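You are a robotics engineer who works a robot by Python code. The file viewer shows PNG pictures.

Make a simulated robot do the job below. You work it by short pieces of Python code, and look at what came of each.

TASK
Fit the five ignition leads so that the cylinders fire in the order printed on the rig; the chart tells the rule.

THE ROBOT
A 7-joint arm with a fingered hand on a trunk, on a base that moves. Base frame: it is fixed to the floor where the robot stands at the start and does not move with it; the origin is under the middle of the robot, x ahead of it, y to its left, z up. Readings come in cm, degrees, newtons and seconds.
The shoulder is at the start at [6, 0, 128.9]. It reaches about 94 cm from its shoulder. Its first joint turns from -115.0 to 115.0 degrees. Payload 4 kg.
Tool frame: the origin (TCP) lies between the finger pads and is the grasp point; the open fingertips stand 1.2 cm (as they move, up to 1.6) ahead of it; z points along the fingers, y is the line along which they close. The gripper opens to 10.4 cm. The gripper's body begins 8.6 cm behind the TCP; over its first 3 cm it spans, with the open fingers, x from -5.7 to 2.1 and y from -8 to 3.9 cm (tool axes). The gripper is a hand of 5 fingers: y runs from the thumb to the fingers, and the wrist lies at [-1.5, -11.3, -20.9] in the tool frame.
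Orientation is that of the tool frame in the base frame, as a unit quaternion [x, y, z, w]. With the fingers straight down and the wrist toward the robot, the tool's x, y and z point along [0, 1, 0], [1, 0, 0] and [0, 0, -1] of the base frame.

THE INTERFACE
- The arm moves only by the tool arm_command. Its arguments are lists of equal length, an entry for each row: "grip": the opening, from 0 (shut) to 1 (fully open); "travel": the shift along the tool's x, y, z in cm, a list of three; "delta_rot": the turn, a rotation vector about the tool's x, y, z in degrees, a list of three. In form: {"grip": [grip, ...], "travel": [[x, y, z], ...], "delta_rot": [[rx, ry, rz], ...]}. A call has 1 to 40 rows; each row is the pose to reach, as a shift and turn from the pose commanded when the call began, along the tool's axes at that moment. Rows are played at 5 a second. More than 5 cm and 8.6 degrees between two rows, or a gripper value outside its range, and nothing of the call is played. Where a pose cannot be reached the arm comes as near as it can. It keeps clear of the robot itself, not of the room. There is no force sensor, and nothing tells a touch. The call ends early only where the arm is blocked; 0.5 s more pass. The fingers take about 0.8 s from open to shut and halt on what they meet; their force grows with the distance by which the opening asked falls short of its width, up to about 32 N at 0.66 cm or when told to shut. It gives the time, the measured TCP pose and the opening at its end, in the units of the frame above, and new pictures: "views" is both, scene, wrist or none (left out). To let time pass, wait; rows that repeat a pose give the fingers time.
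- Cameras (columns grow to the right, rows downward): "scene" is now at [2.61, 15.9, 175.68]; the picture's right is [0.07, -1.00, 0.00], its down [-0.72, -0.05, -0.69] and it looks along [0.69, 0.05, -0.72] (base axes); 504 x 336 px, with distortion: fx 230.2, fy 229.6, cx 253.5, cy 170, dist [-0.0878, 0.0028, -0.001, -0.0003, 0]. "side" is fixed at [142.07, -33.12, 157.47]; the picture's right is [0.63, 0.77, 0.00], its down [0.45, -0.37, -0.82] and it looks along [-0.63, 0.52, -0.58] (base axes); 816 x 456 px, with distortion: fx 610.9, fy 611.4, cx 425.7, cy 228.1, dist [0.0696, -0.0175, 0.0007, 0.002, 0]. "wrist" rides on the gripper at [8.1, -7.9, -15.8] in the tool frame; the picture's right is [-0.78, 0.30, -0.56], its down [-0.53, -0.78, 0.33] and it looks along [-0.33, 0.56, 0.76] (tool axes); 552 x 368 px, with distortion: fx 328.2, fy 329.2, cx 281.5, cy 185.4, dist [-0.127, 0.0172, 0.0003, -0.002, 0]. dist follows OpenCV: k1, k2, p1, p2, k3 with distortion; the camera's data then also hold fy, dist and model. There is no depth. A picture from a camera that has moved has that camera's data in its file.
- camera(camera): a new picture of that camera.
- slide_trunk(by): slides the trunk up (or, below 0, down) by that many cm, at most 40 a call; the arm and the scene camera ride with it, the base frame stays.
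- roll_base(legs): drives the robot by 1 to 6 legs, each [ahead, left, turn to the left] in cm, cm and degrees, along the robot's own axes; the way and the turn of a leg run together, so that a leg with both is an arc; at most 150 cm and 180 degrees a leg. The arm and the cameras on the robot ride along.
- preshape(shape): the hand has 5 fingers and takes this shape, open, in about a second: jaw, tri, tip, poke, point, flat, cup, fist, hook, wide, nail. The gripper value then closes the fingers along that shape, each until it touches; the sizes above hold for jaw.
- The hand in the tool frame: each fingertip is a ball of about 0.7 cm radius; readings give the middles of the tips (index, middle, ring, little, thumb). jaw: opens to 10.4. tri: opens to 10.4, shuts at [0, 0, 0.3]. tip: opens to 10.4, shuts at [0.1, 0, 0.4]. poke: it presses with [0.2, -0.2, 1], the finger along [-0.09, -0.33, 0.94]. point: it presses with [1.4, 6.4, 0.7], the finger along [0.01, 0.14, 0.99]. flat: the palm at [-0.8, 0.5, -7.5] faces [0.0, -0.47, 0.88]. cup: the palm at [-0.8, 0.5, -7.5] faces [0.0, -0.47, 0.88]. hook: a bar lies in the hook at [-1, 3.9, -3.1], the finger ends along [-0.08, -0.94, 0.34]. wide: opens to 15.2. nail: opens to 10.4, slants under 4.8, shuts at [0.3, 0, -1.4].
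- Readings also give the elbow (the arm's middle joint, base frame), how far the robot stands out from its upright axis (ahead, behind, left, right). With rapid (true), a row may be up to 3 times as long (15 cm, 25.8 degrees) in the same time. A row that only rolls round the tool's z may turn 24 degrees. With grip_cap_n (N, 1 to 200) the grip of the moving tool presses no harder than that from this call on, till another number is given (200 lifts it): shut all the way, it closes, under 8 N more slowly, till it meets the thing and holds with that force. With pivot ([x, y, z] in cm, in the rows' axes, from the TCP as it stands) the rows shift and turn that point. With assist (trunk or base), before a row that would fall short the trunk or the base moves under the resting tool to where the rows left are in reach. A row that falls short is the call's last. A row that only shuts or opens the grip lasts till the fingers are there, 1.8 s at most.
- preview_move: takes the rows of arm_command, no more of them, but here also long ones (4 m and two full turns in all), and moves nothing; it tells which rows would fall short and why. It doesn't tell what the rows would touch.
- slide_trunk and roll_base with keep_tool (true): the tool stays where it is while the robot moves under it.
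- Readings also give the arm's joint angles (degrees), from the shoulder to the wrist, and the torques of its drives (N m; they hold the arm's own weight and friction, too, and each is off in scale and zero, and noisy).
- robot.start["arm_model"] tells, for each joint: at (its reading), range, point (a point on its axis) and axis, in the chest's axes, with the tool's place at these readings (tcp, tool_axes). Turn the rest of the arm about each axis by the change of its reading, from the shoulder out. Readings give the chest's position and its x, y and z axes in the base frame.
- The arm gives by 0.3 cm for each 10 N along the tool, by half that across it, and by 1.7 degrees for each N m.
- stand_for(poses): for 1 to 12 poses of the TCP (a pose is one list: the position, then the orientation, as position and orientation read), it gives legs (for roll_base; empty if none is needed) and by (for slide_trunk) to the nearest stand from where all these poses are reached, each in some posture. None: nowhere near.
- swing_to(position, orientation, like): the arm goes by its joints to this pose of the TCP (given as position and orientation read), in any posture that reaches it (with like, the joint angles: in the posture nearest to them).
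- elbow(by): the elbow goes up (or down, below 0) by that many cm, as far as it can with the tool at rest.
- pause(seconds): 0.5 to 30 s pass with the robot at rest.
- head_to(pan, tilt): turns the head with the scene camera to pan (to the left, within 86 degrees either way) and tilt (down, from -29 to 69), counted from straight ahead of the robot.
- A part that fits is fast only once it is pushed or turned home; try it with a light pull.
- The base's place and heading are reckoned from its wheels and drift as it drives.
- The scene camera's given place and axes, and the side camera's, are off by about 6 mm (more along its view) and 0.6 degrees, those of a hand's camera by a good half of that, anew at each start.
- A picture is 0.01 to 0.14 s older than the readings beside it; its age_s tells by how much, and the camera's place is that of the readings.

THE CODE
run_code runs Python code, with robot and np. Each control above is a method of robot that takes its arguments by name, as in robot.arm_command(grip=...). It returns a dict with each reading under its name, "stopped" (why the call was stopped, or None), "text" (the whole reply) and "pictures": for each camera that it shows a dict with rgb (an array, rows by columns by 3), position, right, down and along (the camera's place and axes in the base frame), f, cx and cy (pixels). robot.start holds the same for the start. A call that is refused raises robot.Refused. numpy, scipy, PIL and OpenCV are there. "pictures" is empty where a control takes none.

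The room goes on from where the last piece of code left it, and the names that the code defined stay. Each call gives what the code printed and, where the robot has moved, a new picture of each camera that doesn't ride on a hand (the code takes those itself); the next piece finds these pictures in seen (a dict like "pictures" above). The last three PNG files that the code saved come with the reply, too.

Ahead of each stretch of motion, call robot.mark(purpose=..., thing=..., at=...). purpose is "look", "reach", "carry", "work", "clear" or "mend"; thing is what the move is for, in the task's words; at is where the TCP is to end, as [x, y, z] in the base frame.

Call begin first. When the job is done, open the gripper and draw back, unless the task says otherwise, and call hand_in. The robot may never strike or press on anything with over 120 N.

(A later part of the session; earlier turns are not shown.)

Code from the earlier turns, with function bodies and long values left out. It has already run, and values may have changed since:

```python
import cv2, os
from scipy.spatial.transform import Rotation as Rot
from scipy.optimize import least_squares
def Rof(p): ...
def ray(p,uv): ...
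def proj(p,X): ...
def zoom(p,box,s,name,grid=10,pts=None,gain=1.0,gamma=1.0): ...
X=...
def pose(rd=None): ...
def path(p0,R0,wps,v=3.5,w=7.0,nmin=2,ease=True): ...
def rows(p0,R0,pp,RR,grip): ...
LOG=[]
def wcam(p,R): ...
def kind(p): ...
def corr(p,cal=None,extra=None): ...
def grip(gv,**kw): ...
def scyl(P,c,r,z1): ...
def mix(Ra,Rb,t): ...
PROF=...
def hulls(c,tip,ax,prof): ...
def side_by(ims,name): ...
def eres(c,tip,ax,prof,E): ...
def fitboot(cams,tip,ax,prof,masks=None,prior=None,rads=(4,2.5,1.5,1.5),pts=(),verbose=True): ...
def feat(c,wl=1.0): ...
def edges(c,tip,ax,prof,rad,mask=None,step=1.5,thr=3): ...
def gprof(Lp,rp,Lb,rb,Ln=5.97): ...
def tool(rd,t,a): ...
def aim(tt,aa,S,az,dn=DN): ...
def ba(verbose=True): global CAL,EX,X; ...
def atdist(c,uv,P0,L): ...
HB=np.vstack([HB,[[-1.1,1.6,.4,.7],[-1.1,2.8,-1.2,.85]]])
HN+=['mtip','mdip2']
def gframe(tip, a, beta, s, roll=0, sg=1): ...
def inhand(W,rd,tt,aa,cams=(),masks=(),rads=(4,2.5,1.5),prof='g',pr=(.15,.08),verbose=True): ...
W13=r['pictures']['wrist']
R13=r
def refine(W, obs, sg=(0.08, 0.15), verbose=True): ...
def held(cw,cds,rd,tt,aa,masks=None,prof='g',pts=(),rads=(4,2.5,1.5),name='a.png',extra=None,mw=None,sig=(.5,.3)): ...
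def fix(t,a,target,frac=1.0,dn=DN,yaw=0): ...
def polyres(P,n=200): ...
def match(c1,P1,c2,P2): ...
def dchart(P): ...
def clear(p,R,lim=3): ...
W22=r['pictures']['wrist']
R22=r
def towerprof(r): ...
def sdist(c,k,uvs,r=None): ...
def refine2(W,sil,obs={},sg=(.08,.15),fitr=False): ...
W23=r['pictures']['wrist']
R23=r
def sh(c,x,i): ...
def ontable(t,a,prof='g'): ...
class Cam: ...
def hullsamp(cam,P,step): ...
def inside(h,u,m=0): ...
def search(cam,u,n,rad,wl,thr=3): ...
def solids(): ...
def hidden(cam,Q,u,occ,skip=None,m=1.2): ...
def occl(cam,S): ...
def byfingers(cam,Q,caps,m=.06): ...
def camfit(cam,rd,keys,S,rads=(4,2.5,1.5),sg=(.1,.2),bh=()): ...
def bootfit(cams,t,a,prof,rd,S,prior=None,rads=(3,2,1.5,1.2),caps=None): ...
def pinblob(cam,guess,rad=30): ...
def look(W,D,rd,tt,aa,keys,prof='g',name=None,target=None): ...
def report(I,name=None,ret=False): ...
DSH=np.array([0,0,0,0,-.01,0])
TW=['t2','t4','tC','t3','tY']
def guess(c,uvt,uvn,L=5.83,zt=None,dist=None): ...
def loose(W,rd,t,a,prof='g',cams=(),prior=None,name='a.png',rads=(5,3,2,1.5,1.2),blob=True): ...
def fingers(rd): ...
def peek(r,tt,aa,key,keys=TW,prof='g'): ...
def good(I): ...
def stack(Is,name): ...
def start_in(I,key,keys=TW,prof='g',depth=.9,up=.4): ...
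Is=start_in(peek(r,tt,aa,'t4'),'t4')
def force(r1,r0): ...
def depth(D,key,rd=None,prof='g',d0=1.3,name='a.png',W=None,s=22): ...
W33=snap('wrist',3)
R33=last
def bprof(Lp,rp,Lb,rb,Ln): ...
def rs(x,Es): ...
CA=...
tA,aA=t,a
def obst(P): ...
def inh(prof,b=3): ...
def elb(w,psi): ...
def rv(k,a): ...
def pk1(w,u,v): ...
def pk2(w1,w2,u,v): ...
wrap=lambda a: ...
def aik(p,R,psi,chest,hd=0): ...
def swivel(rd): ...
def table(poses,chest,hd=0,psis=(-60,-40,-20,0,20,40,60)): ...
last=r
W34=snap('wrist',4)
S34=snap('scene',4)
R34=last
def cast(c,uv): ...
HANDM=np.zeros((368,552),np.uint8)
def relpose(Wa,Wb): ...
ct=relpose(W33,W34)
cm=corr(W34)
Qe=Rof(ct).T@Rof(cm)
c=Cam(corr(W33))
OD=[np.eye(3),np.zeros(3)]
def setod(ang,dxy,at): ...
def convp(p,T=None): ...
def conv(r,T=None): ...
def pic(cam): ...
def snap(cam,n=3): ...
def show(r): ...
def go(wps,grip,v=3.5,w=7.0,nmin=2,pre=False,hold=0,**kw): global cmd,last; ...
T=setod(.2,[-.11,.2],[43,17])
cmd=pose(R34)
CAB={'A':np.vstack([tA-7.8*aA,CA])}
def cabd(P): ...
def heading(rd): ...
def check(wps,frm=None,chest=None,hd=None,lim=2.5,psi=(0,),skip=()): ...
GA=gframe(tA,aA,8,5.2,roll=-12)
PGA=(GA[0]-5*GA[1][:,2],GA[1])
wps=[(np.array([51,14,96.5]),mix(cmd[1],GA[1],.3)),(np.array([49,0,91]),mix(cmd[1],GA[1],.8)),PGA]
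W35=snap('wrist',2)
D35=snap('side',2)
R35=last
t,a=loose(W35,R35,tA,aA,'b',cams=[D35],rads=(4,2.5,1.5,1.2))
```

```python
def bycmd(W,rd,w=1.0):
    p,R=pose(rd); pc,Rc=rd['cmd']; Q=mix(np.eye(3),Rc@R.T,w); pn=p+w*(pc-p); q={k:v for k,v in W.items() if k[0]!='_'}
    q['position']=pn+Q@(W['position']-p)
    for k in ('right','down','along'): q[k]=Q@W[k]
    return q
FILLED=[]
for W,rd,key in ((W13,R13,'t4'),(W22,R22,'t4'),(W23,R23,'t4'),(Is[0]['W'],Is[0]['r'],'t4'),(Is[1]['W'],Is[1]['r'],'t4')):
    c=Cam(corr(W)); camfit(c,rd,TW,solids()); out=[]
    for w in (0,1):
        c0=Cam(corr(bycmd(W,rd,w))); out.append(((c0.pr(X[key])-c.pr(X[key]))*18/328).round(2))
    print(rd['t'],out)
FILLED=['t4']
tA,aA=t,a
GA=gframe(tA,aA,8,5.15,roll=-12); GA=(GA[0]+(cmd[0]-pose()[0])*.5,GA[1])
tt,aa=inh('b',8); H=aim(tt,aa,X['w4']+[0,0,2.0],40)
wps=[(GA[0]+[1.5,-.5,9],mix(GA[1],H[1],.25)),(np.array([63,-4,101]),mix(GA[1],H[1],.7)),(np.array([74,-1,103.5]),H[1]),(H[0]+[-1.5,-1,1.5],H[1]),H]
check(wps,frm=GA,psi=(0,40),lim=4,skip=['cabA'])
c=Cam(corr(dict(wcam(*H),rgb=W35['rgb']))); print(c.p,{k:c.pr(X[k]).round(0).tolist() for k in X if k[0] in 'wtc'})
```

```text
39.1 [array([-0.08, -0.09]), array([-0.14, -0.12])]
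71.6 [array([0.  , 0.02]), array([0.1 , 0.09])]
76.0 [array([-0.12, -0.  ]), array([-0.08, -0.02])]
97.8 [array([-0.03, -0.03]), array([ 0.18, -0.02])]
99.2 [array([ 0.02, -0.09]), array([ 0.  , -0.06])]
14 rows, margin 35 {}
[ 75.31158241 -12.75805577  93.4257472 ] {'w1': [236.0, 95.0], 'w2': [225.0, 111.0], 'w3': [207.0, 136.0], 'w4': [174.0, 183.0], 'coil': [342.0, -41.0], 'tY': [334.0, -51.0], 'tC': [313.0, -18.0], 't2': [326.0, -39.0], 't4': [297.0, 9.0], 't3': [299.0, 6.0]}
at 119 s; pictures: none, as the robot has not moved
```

```python
def peek(r,tt,aa,key,keys=TW,prof='g'):
    D=pic('side'); W=bycmd(r['pictures']['wrist'],r,.5); r2=dict(r); p,R=pose(r); r2['position']=((p+r['cmd'][0])/2).tolist(); r2['orientation']=Rot.from_matrix(mix(R,r['cmd'][1],.5)).as_quat().tolist()
    I=look(W,D,r2,tt,aa,keys,prof,target=X[key]); I['W']=W; I['D']=D; I['r']=r; return I
go([GA],[.38,.3],v=2)
r=grip(0,grip_cap_n=10)
robot.mark(purpose='carry',thing='black boot of the first red lead, to spark plug well 4',at=(X['w4']+[0,0,1.7]).tolist())
H=aim(tt,aa,X['w4']+[0,0,2.6],40)
wps=[(GA[0]+[1.5,-.5,9],mix(GA[1],H[1],.25)),(np.array([63,-4,101]),mix(GA[1],H[1],.7)),(np.array([74,-1,103.5]),H[1]),H]
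r=go(wps,0,v=3.2,w=7,views='wrist')
I=peek(r,tt,aa,'w4',[],'b'); report(I,'a.png')
zoom(I['W'],(100,0,400,300),4,'b.png',gamma=.7,pts=I['cams'][0].pr(np.array([X[k] for k in ('w1','w2','w3','w4','t3','t4')])))
```

```text
t 120.1 pos [56.42, -3.22, 85.16] w 3.24  q [-38, 92, -32, 107, -46, -96, -62] elbow [47.0, -0.0, 127.0] tips [[0.79, 2.34, 0.46], [-0.89, 2.19, 0.4], [-0.01, -2.41, 0.21]] err [ 0.02 -0.04  0.11] [-0.   0.   0.1]
t 121.4 pos [56.41, -3.23, 85.16] w 1.96  q [-38, 92, -32, 107, -46, -96, -62] elbow [47.0, -0.0, 127.0] tips [[0.94, 1.54, 0.42], [-0.82, 1.4, 0.35], [0.0, -1.83, 0.18]] err [ 0.01 -0.05  0.11] [-0.   0.   0.1]
t 125.2 pos [82.79, 4.42, 100.16] w 1.82  q [-16, 84, -20, 62, -62, -86, -46] elbow [53.0, -12.0, 132.0] tips [[0.87, 1.42, 0.34], [-0.82, 1.4, 0.35], [0.1, -1.82, 0.27]] err [ 0.04 -0.05 -0.05] [-0.1 -0.1  0.1]
t 125.2 tip [0.24 0.07 2.41] ax [ 0.026  0.026 -0.999] | wrist only [ 0.15 -0.14  2.4 ] [ 0.01 -0.01 -1.  ] q [(144, 0.97), (73, 0.81)] 
   in tool [ 5.21 -0.06  1.23] pitch 10.1 yaw 0.2 s 5.23 off [-0.    0.12  0.01] cam None dt 0.21
at 125 s; pictures: scene, side, a.png, b.png
```

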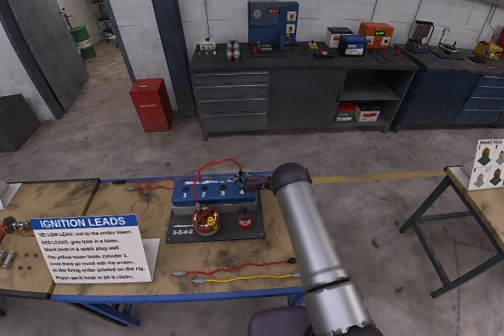

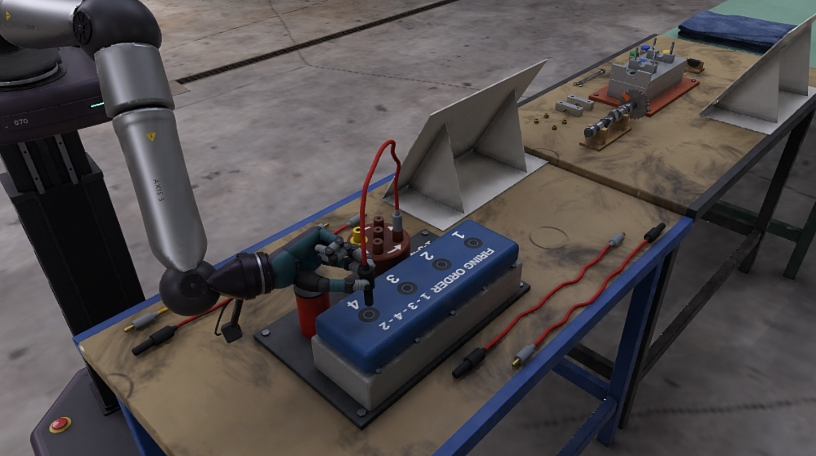

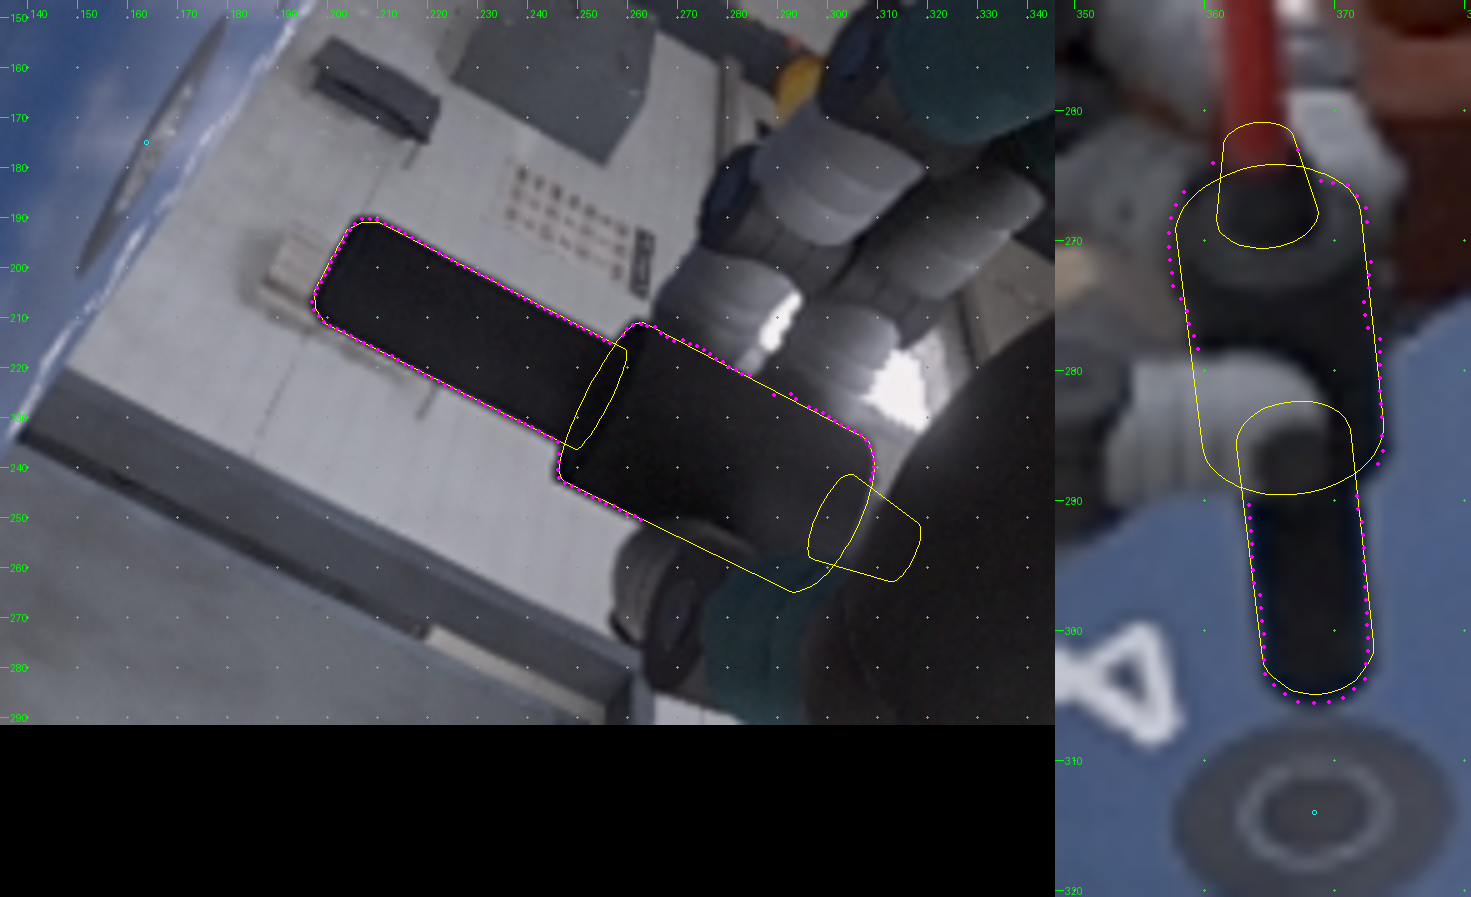

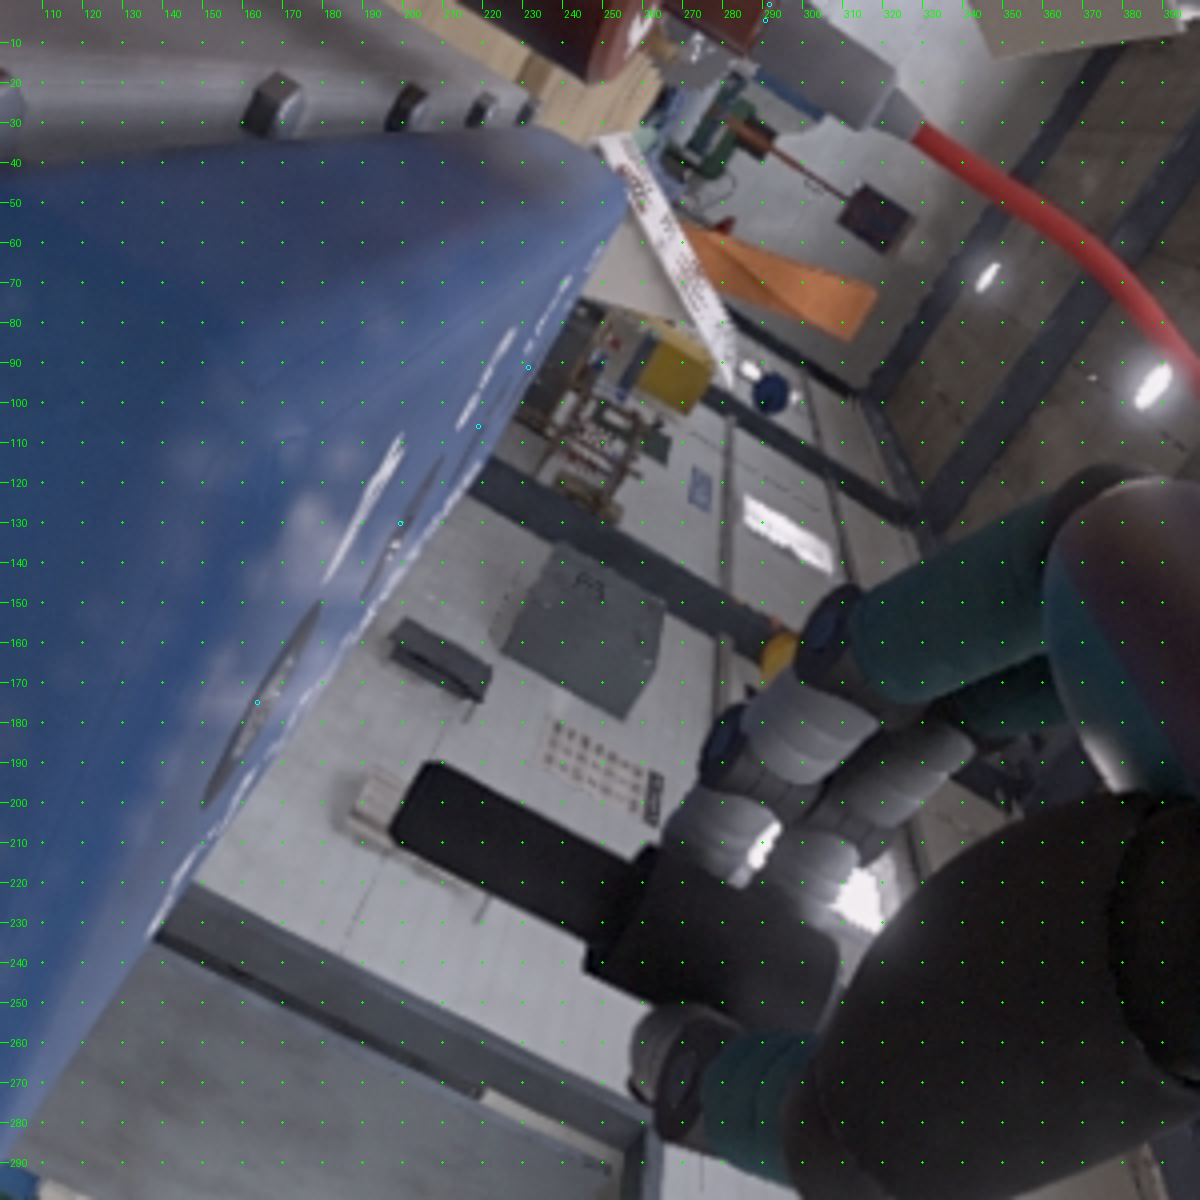

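```python
import inspect
rfree=I['r']
robot.mark(purpose='carry',thing="first red lead's black boot into well 4",at=[82.7,4.4,96.5])
r=go([fix(I['t'],I['a'],X['w4']+[0,0,.45],.8)],0,v=.9,w=4,views='wrist'); I2=peek(r,I['tt'],I['aa'],'w4',[],'b')
stack([I,I2],'a.png'); print(good(I2))
```

```text
t 126.5 pos [82.65, 4.54, 98.14] w 1.82  q [-16, 86, -20, 60, -62, -85, -45] elbow [53.0, -12.0, 130.0] tips [[0.87, 1.42, 0.34], [-0.82, 1.4, 0.35], [0.1, -1.82, 0.27]] err [ 0.04  0.03 -0.11] [-0.1 -0.1  0.2]
t 125.2 tip [0.24 0.07 2.41] ax [ 0.026  0.026 -0.999] | wrist only [ 0.15 -0.14  2.4 ] [ 0.01 -0.01 -1.  ] q [(144, 0.97), (73, 0.81)] 
   in tool [ 5.21 -0.06  1.23] pitch 10.1 yaw 0.2 s 5.23 off [-0.    0.12  0.01] cam None dt 0.21
t 126.5 tip [0.04 0.05 0.45] ax [ 0.005 -0.002 -1.   ] | wrist only [0.13 0.26 0.44] [ 0.03  0.05 -1.  ] q [(145, 0.94), (67, 0.85)] 
   in tool [ 5.17 -0.08  1.27] pitch 9.8 yaw -0.0 s 5.2 off [-0.01  0.13  0.07] cam None dt 0.27
True
at 127 s; pictures: scene, side, a.png
```

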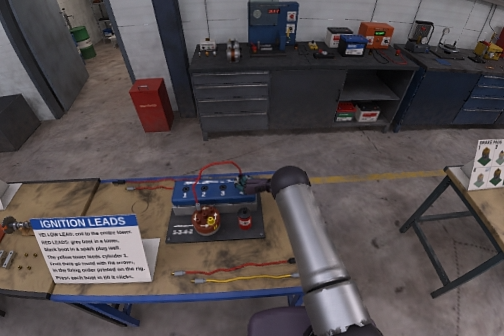

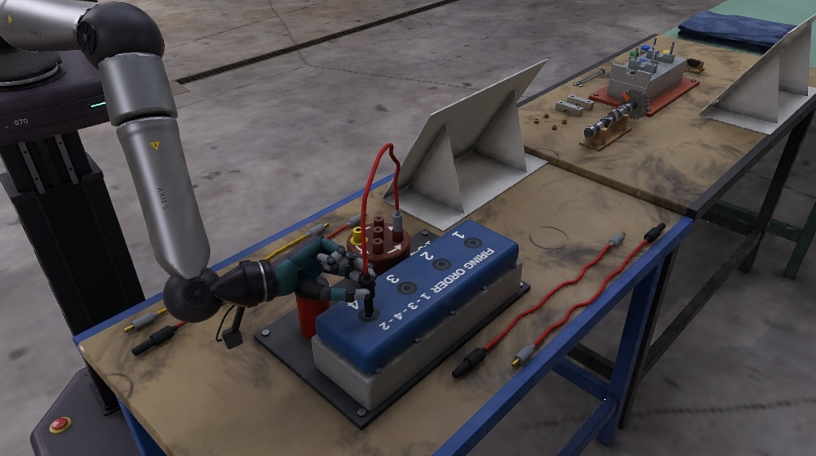

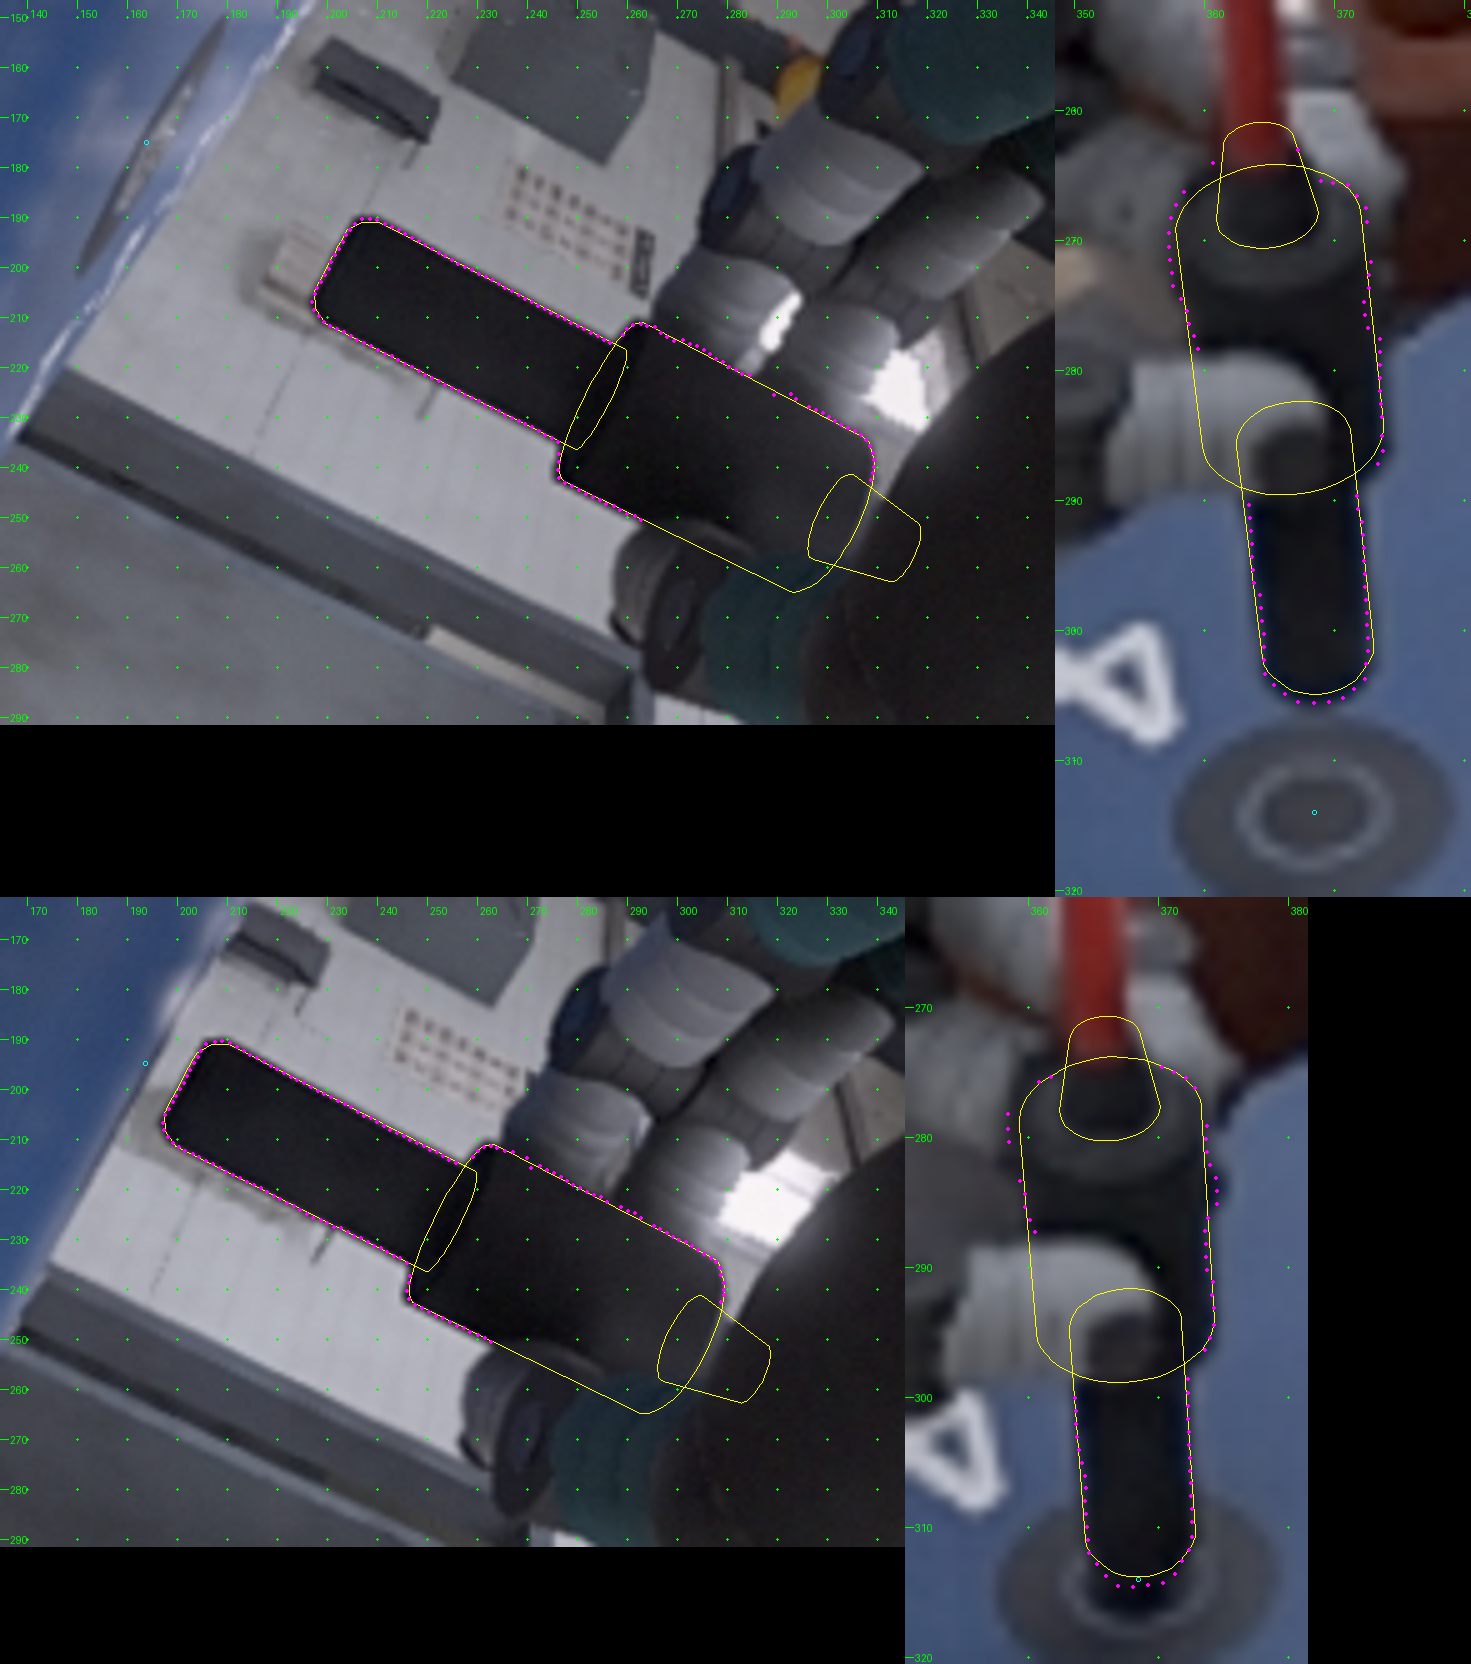

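```python
rfree=I2['r']
r=go([fix(I2['t'],I2['a'],X['w4']+[0,0,.2],0),fix(I2['t'],I2['a'],X['w4']-[0,0,2.0],0)],0,v=.45,views='wrist')
print('F',force(r,rfree).round(1)); D=pic('side'); W=r['pictures']['wrist']
side_by([zoom(D,(335,255,405,330),12,None),zoom(W,(150,120,400,330),4,None)],'a.png')
print(clear(*cmd))
```

```text
t 128.5 pos [82.63, 4.52, 95.92] w 1.85  q [-15, 90, -20, 57, -61, -84, -46] elbow [53.0, -12.0, 129.0] tips [[0.87, 1.42, 0.34], [-0.82, 1.4, 0.35], [-0.02, -1.83, 0.33]] err [0.06 0.07 0.12] [ 0.2 -0.3  0.3]
F [-0.5 -0.3  3.5]
{'block': (1.8, 'itip')}
at 129 s; pictures: scene, side, a.png
```

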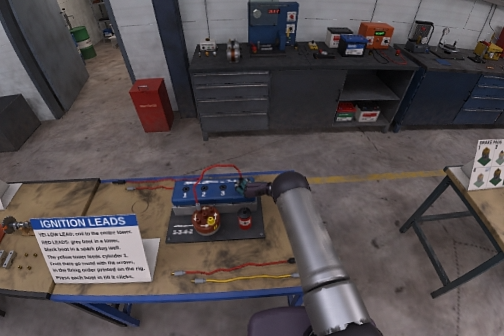

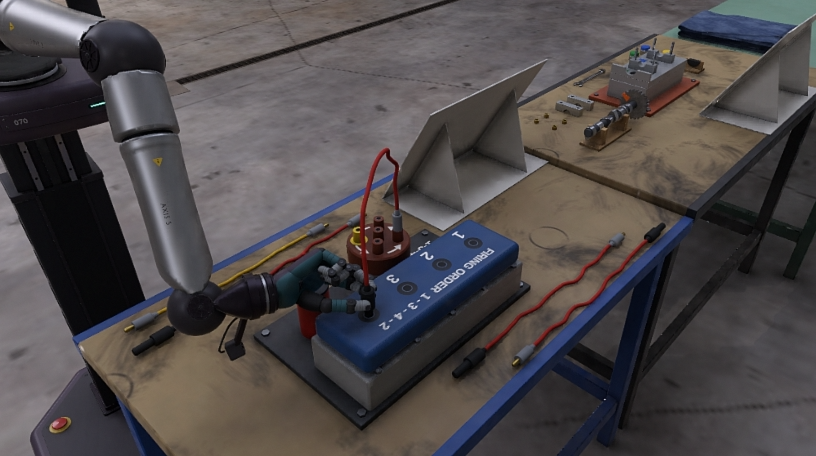

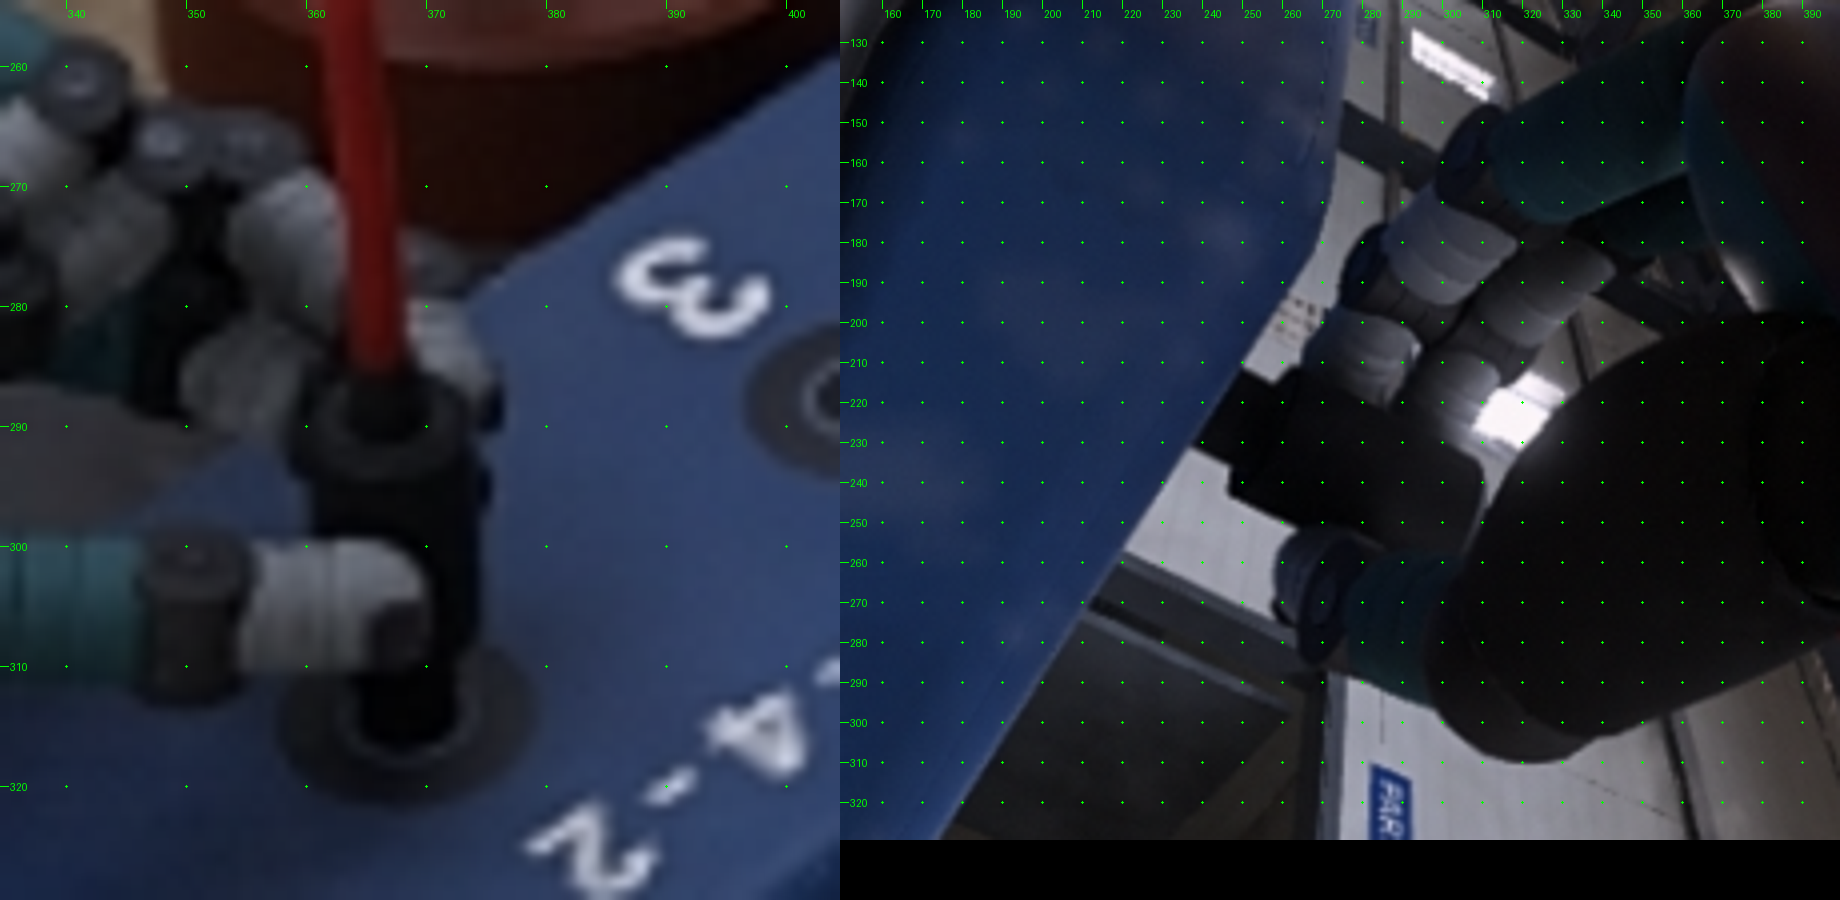

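```python
robot.mark(purpose='work',thing="press the black boot home in well 4",at=[82.6,4.5,94.2])
p,R=cmd
r=go([(p+[0,0,-2.2],R)],0,v=.5,views='wrist',grip_cap_n=15)
print('F',force(r,rfree).round(1)); D=pic('side'); W=r['pictures']['wrist']
side_by([zoom(D,(335,255,405,330),12,None),zoom(W,(150,120,400,330),4,None)],'a.png')
print(clear(*pose(r))); depth(D,'w4',prof='b',d0=3.3,name='b.png',s=14)
```

```text
t 130.3 pos [82.66, 4.41, 94.17] w 1.73  q [-14, 93, -20, 54, -61, -84, -46] elbow [53.0, -13.0, 126.0] tips [[0.73, 1.46, 0.28], [-0.88, 1.29, 0.36], [-0.29, -1.74, 0.1]] err [ 0.09 -0.04  0.57] [ 0.4 -0.7  0.3]
F [0.8 0.7 9.7]
{'block': (0.1, 'itip'), 'coil': (2.4, 'imcp')}
w4 depth 2.87 [-0.005  0.019 -1.   ] [(63, 0.75)]
at 130 s; pictures: scene, side, a.png, b.png
```

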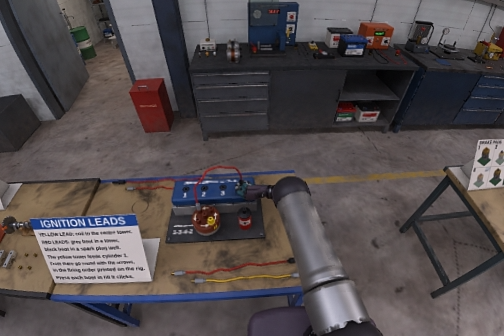

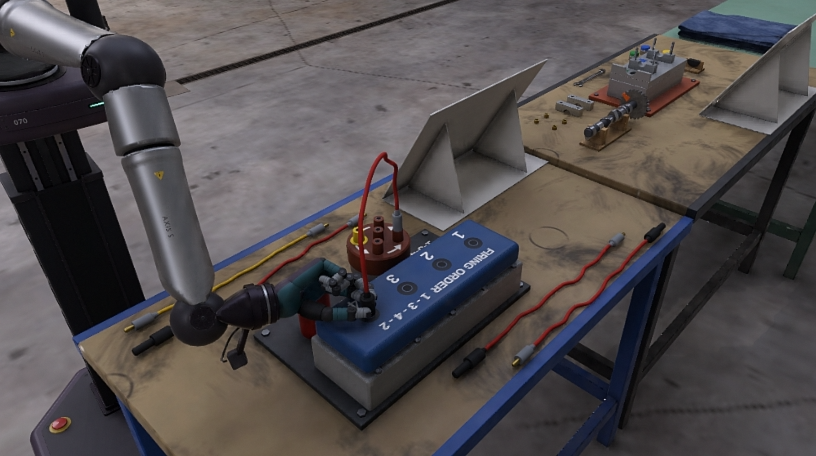

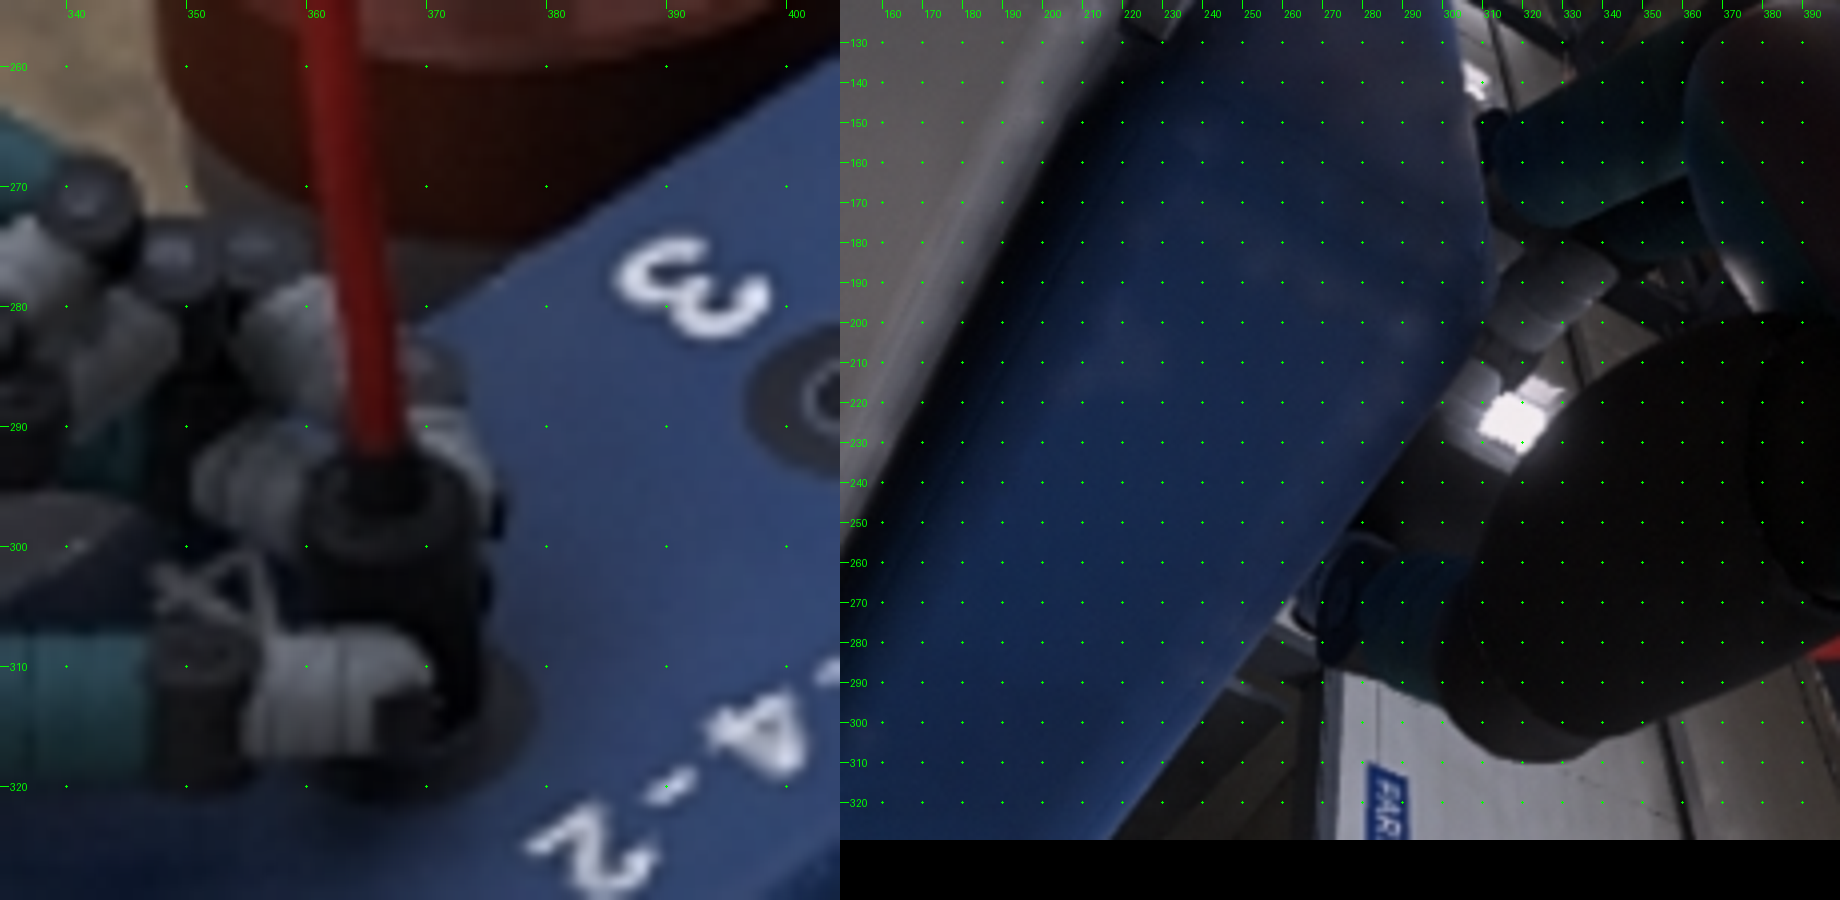

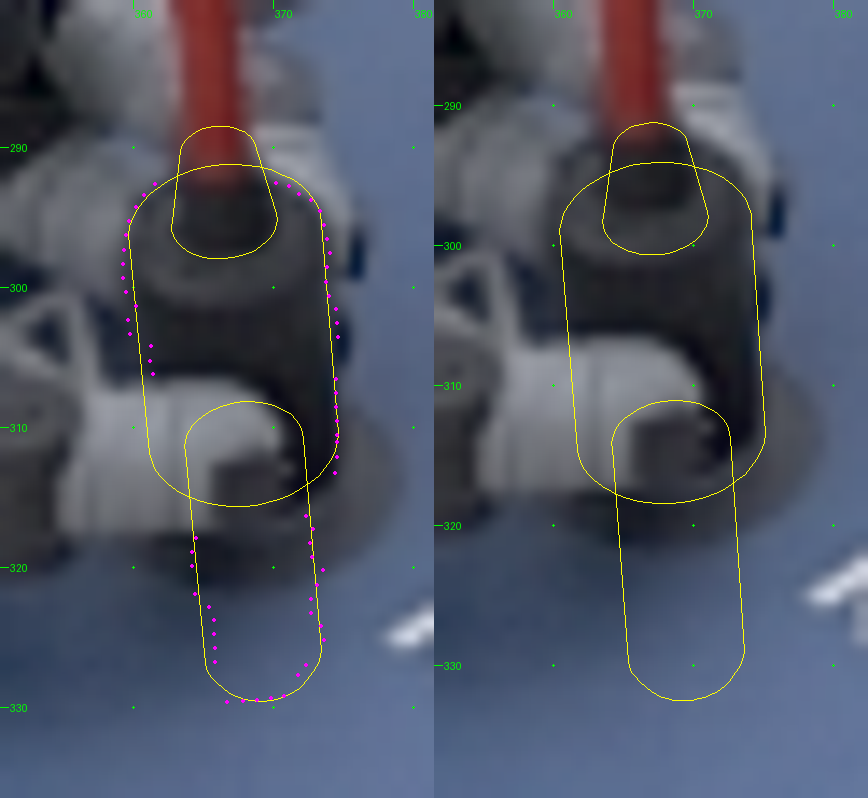

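```python
def redend(D,u0,v0,span=8):
    im=D['rgb'].astype(float); red=im[...,0]-(im[...,1]+im[...,2])/2
    out=[]
    for v in range(int(v0)-span,int(v0)+span):
        seg=red[v,int(u0)-3:int(u0)+4]; out.append((v,round(np.sort(seg)[-2:].mean())))
    return out
for nm,d,v0 in (('I',I['D'],265),('I2',I2['D'],276),('now',D,292)):
    print(nm,redend(d,365.5,v0,5))
c=Cam(corr(D,None,DSH))
for dz in (2.41,.45,-2,-2.8,-3,-3.2,-3.5): print(dz,c.pr(X['w4']+[0,0,dz+7.8]).round(2),c.pr(X['w4']+[0,0,dz+6.75]).round(2))
print(last['text'])
print(PROF['b'])
```

```text
I [(260, 55), (261, 54), (262, 51), (263, 45), (264, 30), (265, 12), (266, 1), (267, 0), (268, 0), (269, 0)]
I2 [(271, 57), (272, 53), (273, 44), (274, 26), (275, 9), (276, 0), (277, -1), (278, -2), (279, -2), (280, -2)]
now [(287, 60), (288, 58), (289, 56), (290, 52), (291, 42), (292, 26), (293, 9), (294, 0), (295, -1), (296, -1)]
2.41 [364.76 262.06] [365.17 267.71]
0.45 [365.51 272.54] [365.9  278.05]
-2 [366.41 285.29] [366.79 290.64]
-2.8 [366.7  289.37] [367.08 294.66]
-3 [366.77 290.38] [367.15 295.66]
-3.2 [366.85 291.39] [367.22 296.66]
-3.5 [366.95 292.91] [367.32 298.16]
t: 130.3
position: [82.73, 4.07, 94.17]
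orientation: [-0.262, 0.713, 0.221, 0.611]
gripper_width: 1.73
shape: tri
fingertips: [[0.73, 1.46, 0.28], [-0.88, 1.29, 0.36], [-2.5, -0.4, -6.56], [-3.68, -0.51, -7.08], [-0.29, -1.74, 0.1]]
joint angles: [-14.3, 92.7, -19.7, 53.5, -61.0, -84.0, -46.2]
joint torques: [1.1, -10.09, -1.93, -0.26, -0.73, 0.9, 0.43]
elbow: [53.13, -13.34, 126.48]
joints allow a turn about the tool's z of: [300.0, -130.0]
trunk travel left (down, up): [-86.1, 12.9]
robot x, y, heading: [13.21, -21.67, -0.5]
stands out: [71.9, 27.6, 29.2, 27.6]
chest position: [13.3, -21.55, 128.11]
chest axes: [[1.0, -0.0063, -0.0012], [0.0063, 1.0, -0.0008], [0.0012, 0.0008, 1.0]]
head pan, tilt: [4.1, 46.1]
[[(0, np.float64(0.39170714396259465)), (0.1, np.float64(0.5549184539470091)), (0.28, np.float64(0.6528452399376578)), (np.float64(3.5195153259339773), np.float64(0.6528452399376578))], [(np.float64(3.5195153259339773), np.float64(0.9996070907070562)), (np.float64(3.569515325933977), np.float64(1.0396070907070563)), (np.float64(6.66540273720344), np.float64(1.0396070907070563)), (np.float64(6.7654027372034395), np.float64(0.9396070907070563))], [(np.float64(6.7654027372034395), 0.57), (np.float64(7.79540273720344), 0.4)]]
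at 130 s; pictures: none, as the robot has not moved
```

```python
def seq(rs,**kw):
    global last,cmd
    p0,R0=cmd; pp=np.array([x[0] for x in rs]); RR=np.array([x[1] for x in rs])
    r=conv(robot.arm_command(**rows(p0,R0,pp,RR,[x[2] for x in rs]),**kw)); last=r; cmd=(pp[-1],RR[-1]); r['cmd']=cmd; LOG.append(r); show(r)
    p,R=pose(); print(' err',(p-pp[-1]).round(2),np.degrees(Rot.from_matrix(R@RR[-1].T).as_rotvec()).round(1))
    if r['stopped']: print(r['text']); raise RuntimeError('stopped')
    return r
def redv(D,u0,v0,span=7):
    im=D['rgb'].astype(float); red=im[...,0]-(im[...,1]+im[...,2])/2
    vs=np.arange(int(v0)-span,int(v0)+span); y=np.array([np.sort(red[v,int(u0)-3:int(u0)+4])[-2:].mean() for v in vs]); h=y[:3].mean()/2
    i=np.argmax(y<h); return vs[i-1]+(y[i-1]-h)/(y[i-1]-y[i])
def wdepth(D,key,off=1.7):
    c=Cam(corr(D,None,DSH)); a=c.pr(X[key]+[0,0,7.8-3]); b=c.pr(X[key]+[0,0,7.8-4]); v=redv(D,a[0]-1,a[1]+off)
    return round(3+(v-off-a[1])/(b[1]-a[1]),2),round(v,2)
print(wdepth(D,'w4'))
p,R=cmd; U=np.array([0,0,1.])
robot.mark(purpose='work',thing="press the black boot home in well 4",at=[82.6,4.5,94.3])
r=seq([(p+.75*U,R,0),(p+.75*U,R,.3),(p+1.5*U,R,.3),(p+2.0*U,R,.3),(p+2.0*U,R,.3),(p+2.0*U,R,0)],grip_cap_n=18)
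r0=r; D=pic('side'); print(wdepth(D,'w4'),force(r,rfree).round(1)); zoom(D,(335,255,405,330),12,'a.png')
```

```text
(np.float64(2.94), np.float64(291.77))
t 133.3 pos [82.65, 4.49, 95.59] w 1.63  q [-15, 90, -20, 57, -61, -84, -46] elbow [53.0, -13.0, 128.0] tips [[0.81, 1.33, 0.4], [-0.83, 1.26, 0.28], [0.0, -1.65, 0.31]] err [ 0.08  0.04 -0.01] [ 0.1 -0.1  0.2]
(np.float64(2.98), np.float64(291.99)) [-0.2  0.3  1.1]
at 133 s; pictures: scene, side, a.png
```

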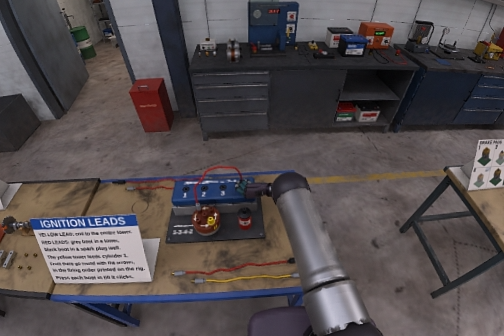

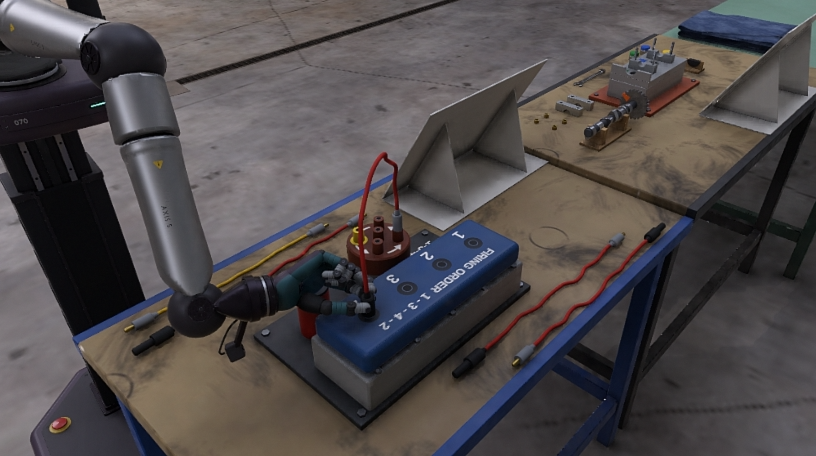

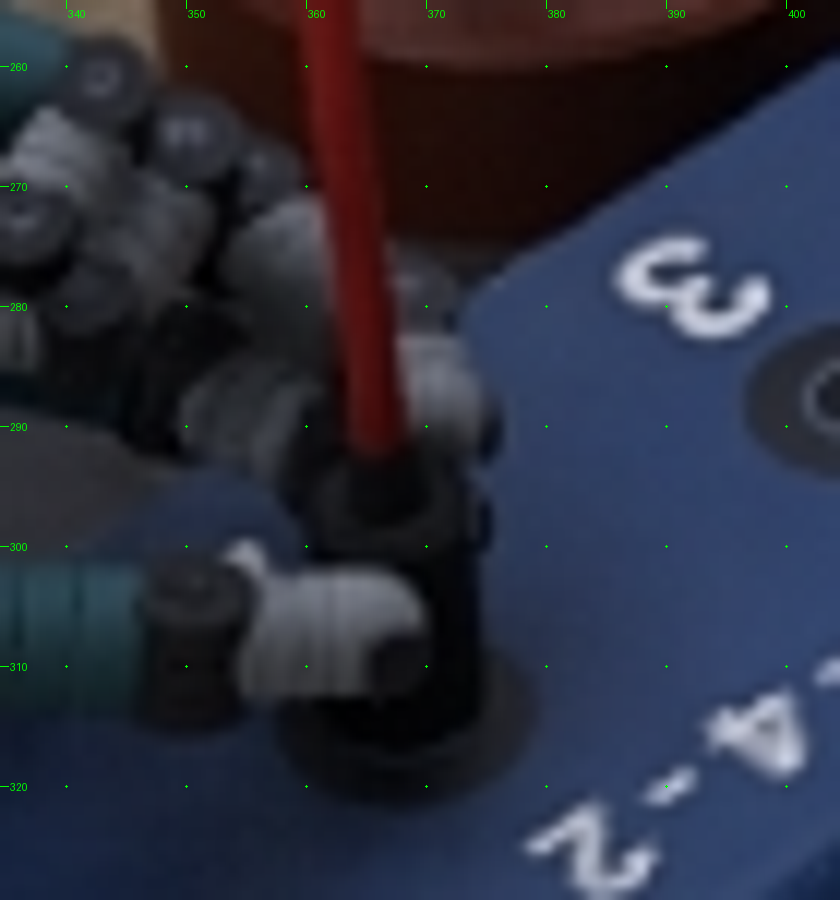

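```python
p,R=cmd
r=go([(p-2.1*U,R)],0,v=.55)
D=pic('side'); print(wdepth(D,'w4'),force(r,rfree).round(1),clear(*pose(r))); zoom(D,(335,255,405,330),12,'a.png',gamma=.7)
```

```text
t 135.0 pos [82.62, 4.52, 94.44] w 1.38  q [-14, 93, -20, 54, -61, -84, -46] elbow [53.0, -13.0, 127.0] tips [[0.64, 1.28, 0.44], [-0.83, 1.26, 0.28], [-0.54, -1.67, 0.21]] err [0.05 0.07 0.94] [ 0.9 -0.7  0.2]
(np.float64(3.31), np.float64(293.64)) [-1.2 -0.  16.5] {'block': (0.4, 'itip'), 'coil': (2.5, 'imcp'), 'coilT': (3.0, 'imcp')}
at 135 s; pictures: scene, side, a.png
```

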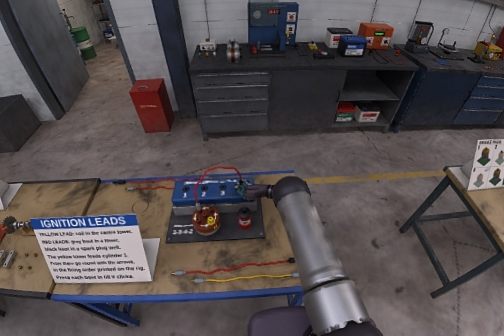

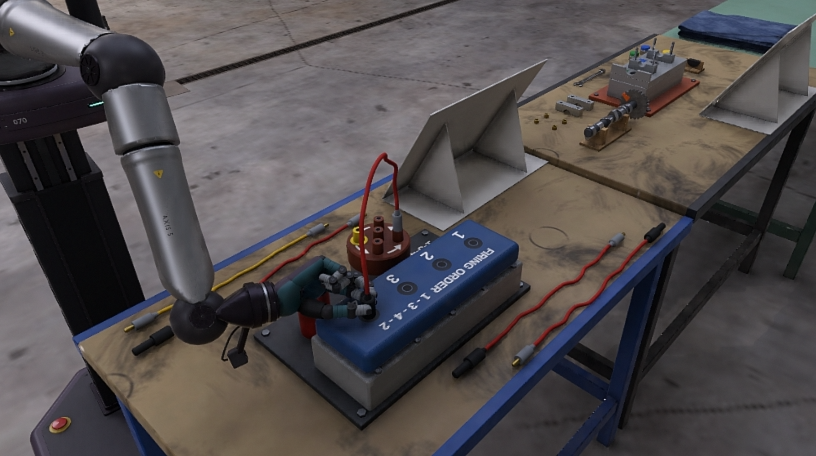

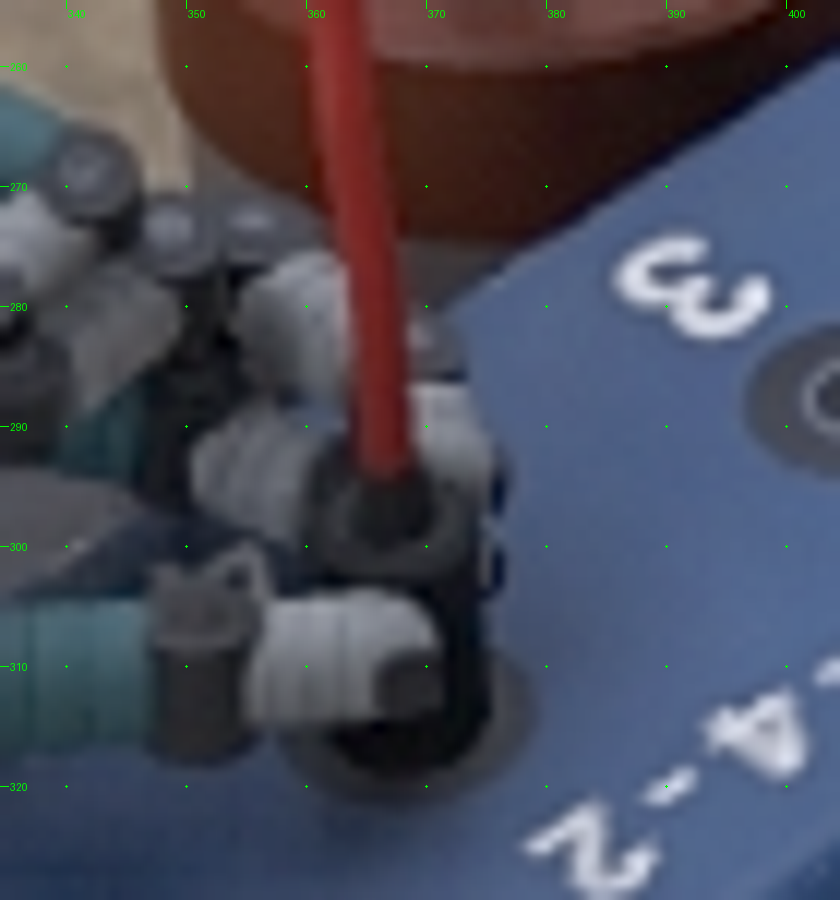

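```python
p,R=cmd
robot.mark(purpose='work',thing="light pull on the black boot in well 4",at=[82.6,4.5,95.2])
r=go([(p+1.85*U,R)],0,v=.6,grip_cap_n=12)
D=pic('side'); print(wdepth(D,'w4'),force(r,rfree).round(1),force(r,r0).round(1)); zoom(D,(335,255,405,330),12,'a.png',gamma=.7)
```

```text
t 136.6 pos [82.61, 4.45, 95.05] w 1.39  q [-15, 90, -20, 57, -61, -84, -46] elbow [53.0, -13.0, 128.0] tips [[0.96, 1.32, 0.5], [-0.81, 1.27, 0.38], [-0.14, -1.69, 0.33]] err [ 0.04 -0.   -0.3 ] [-0.2  0.2 -0. ]
(np.float64(3.33), np.float64(293.74)) [ 1.7  1.1 -6.9] [ 1.9  0.8 -8.1]
at 137 s; pictures: scene, side, a.png
```

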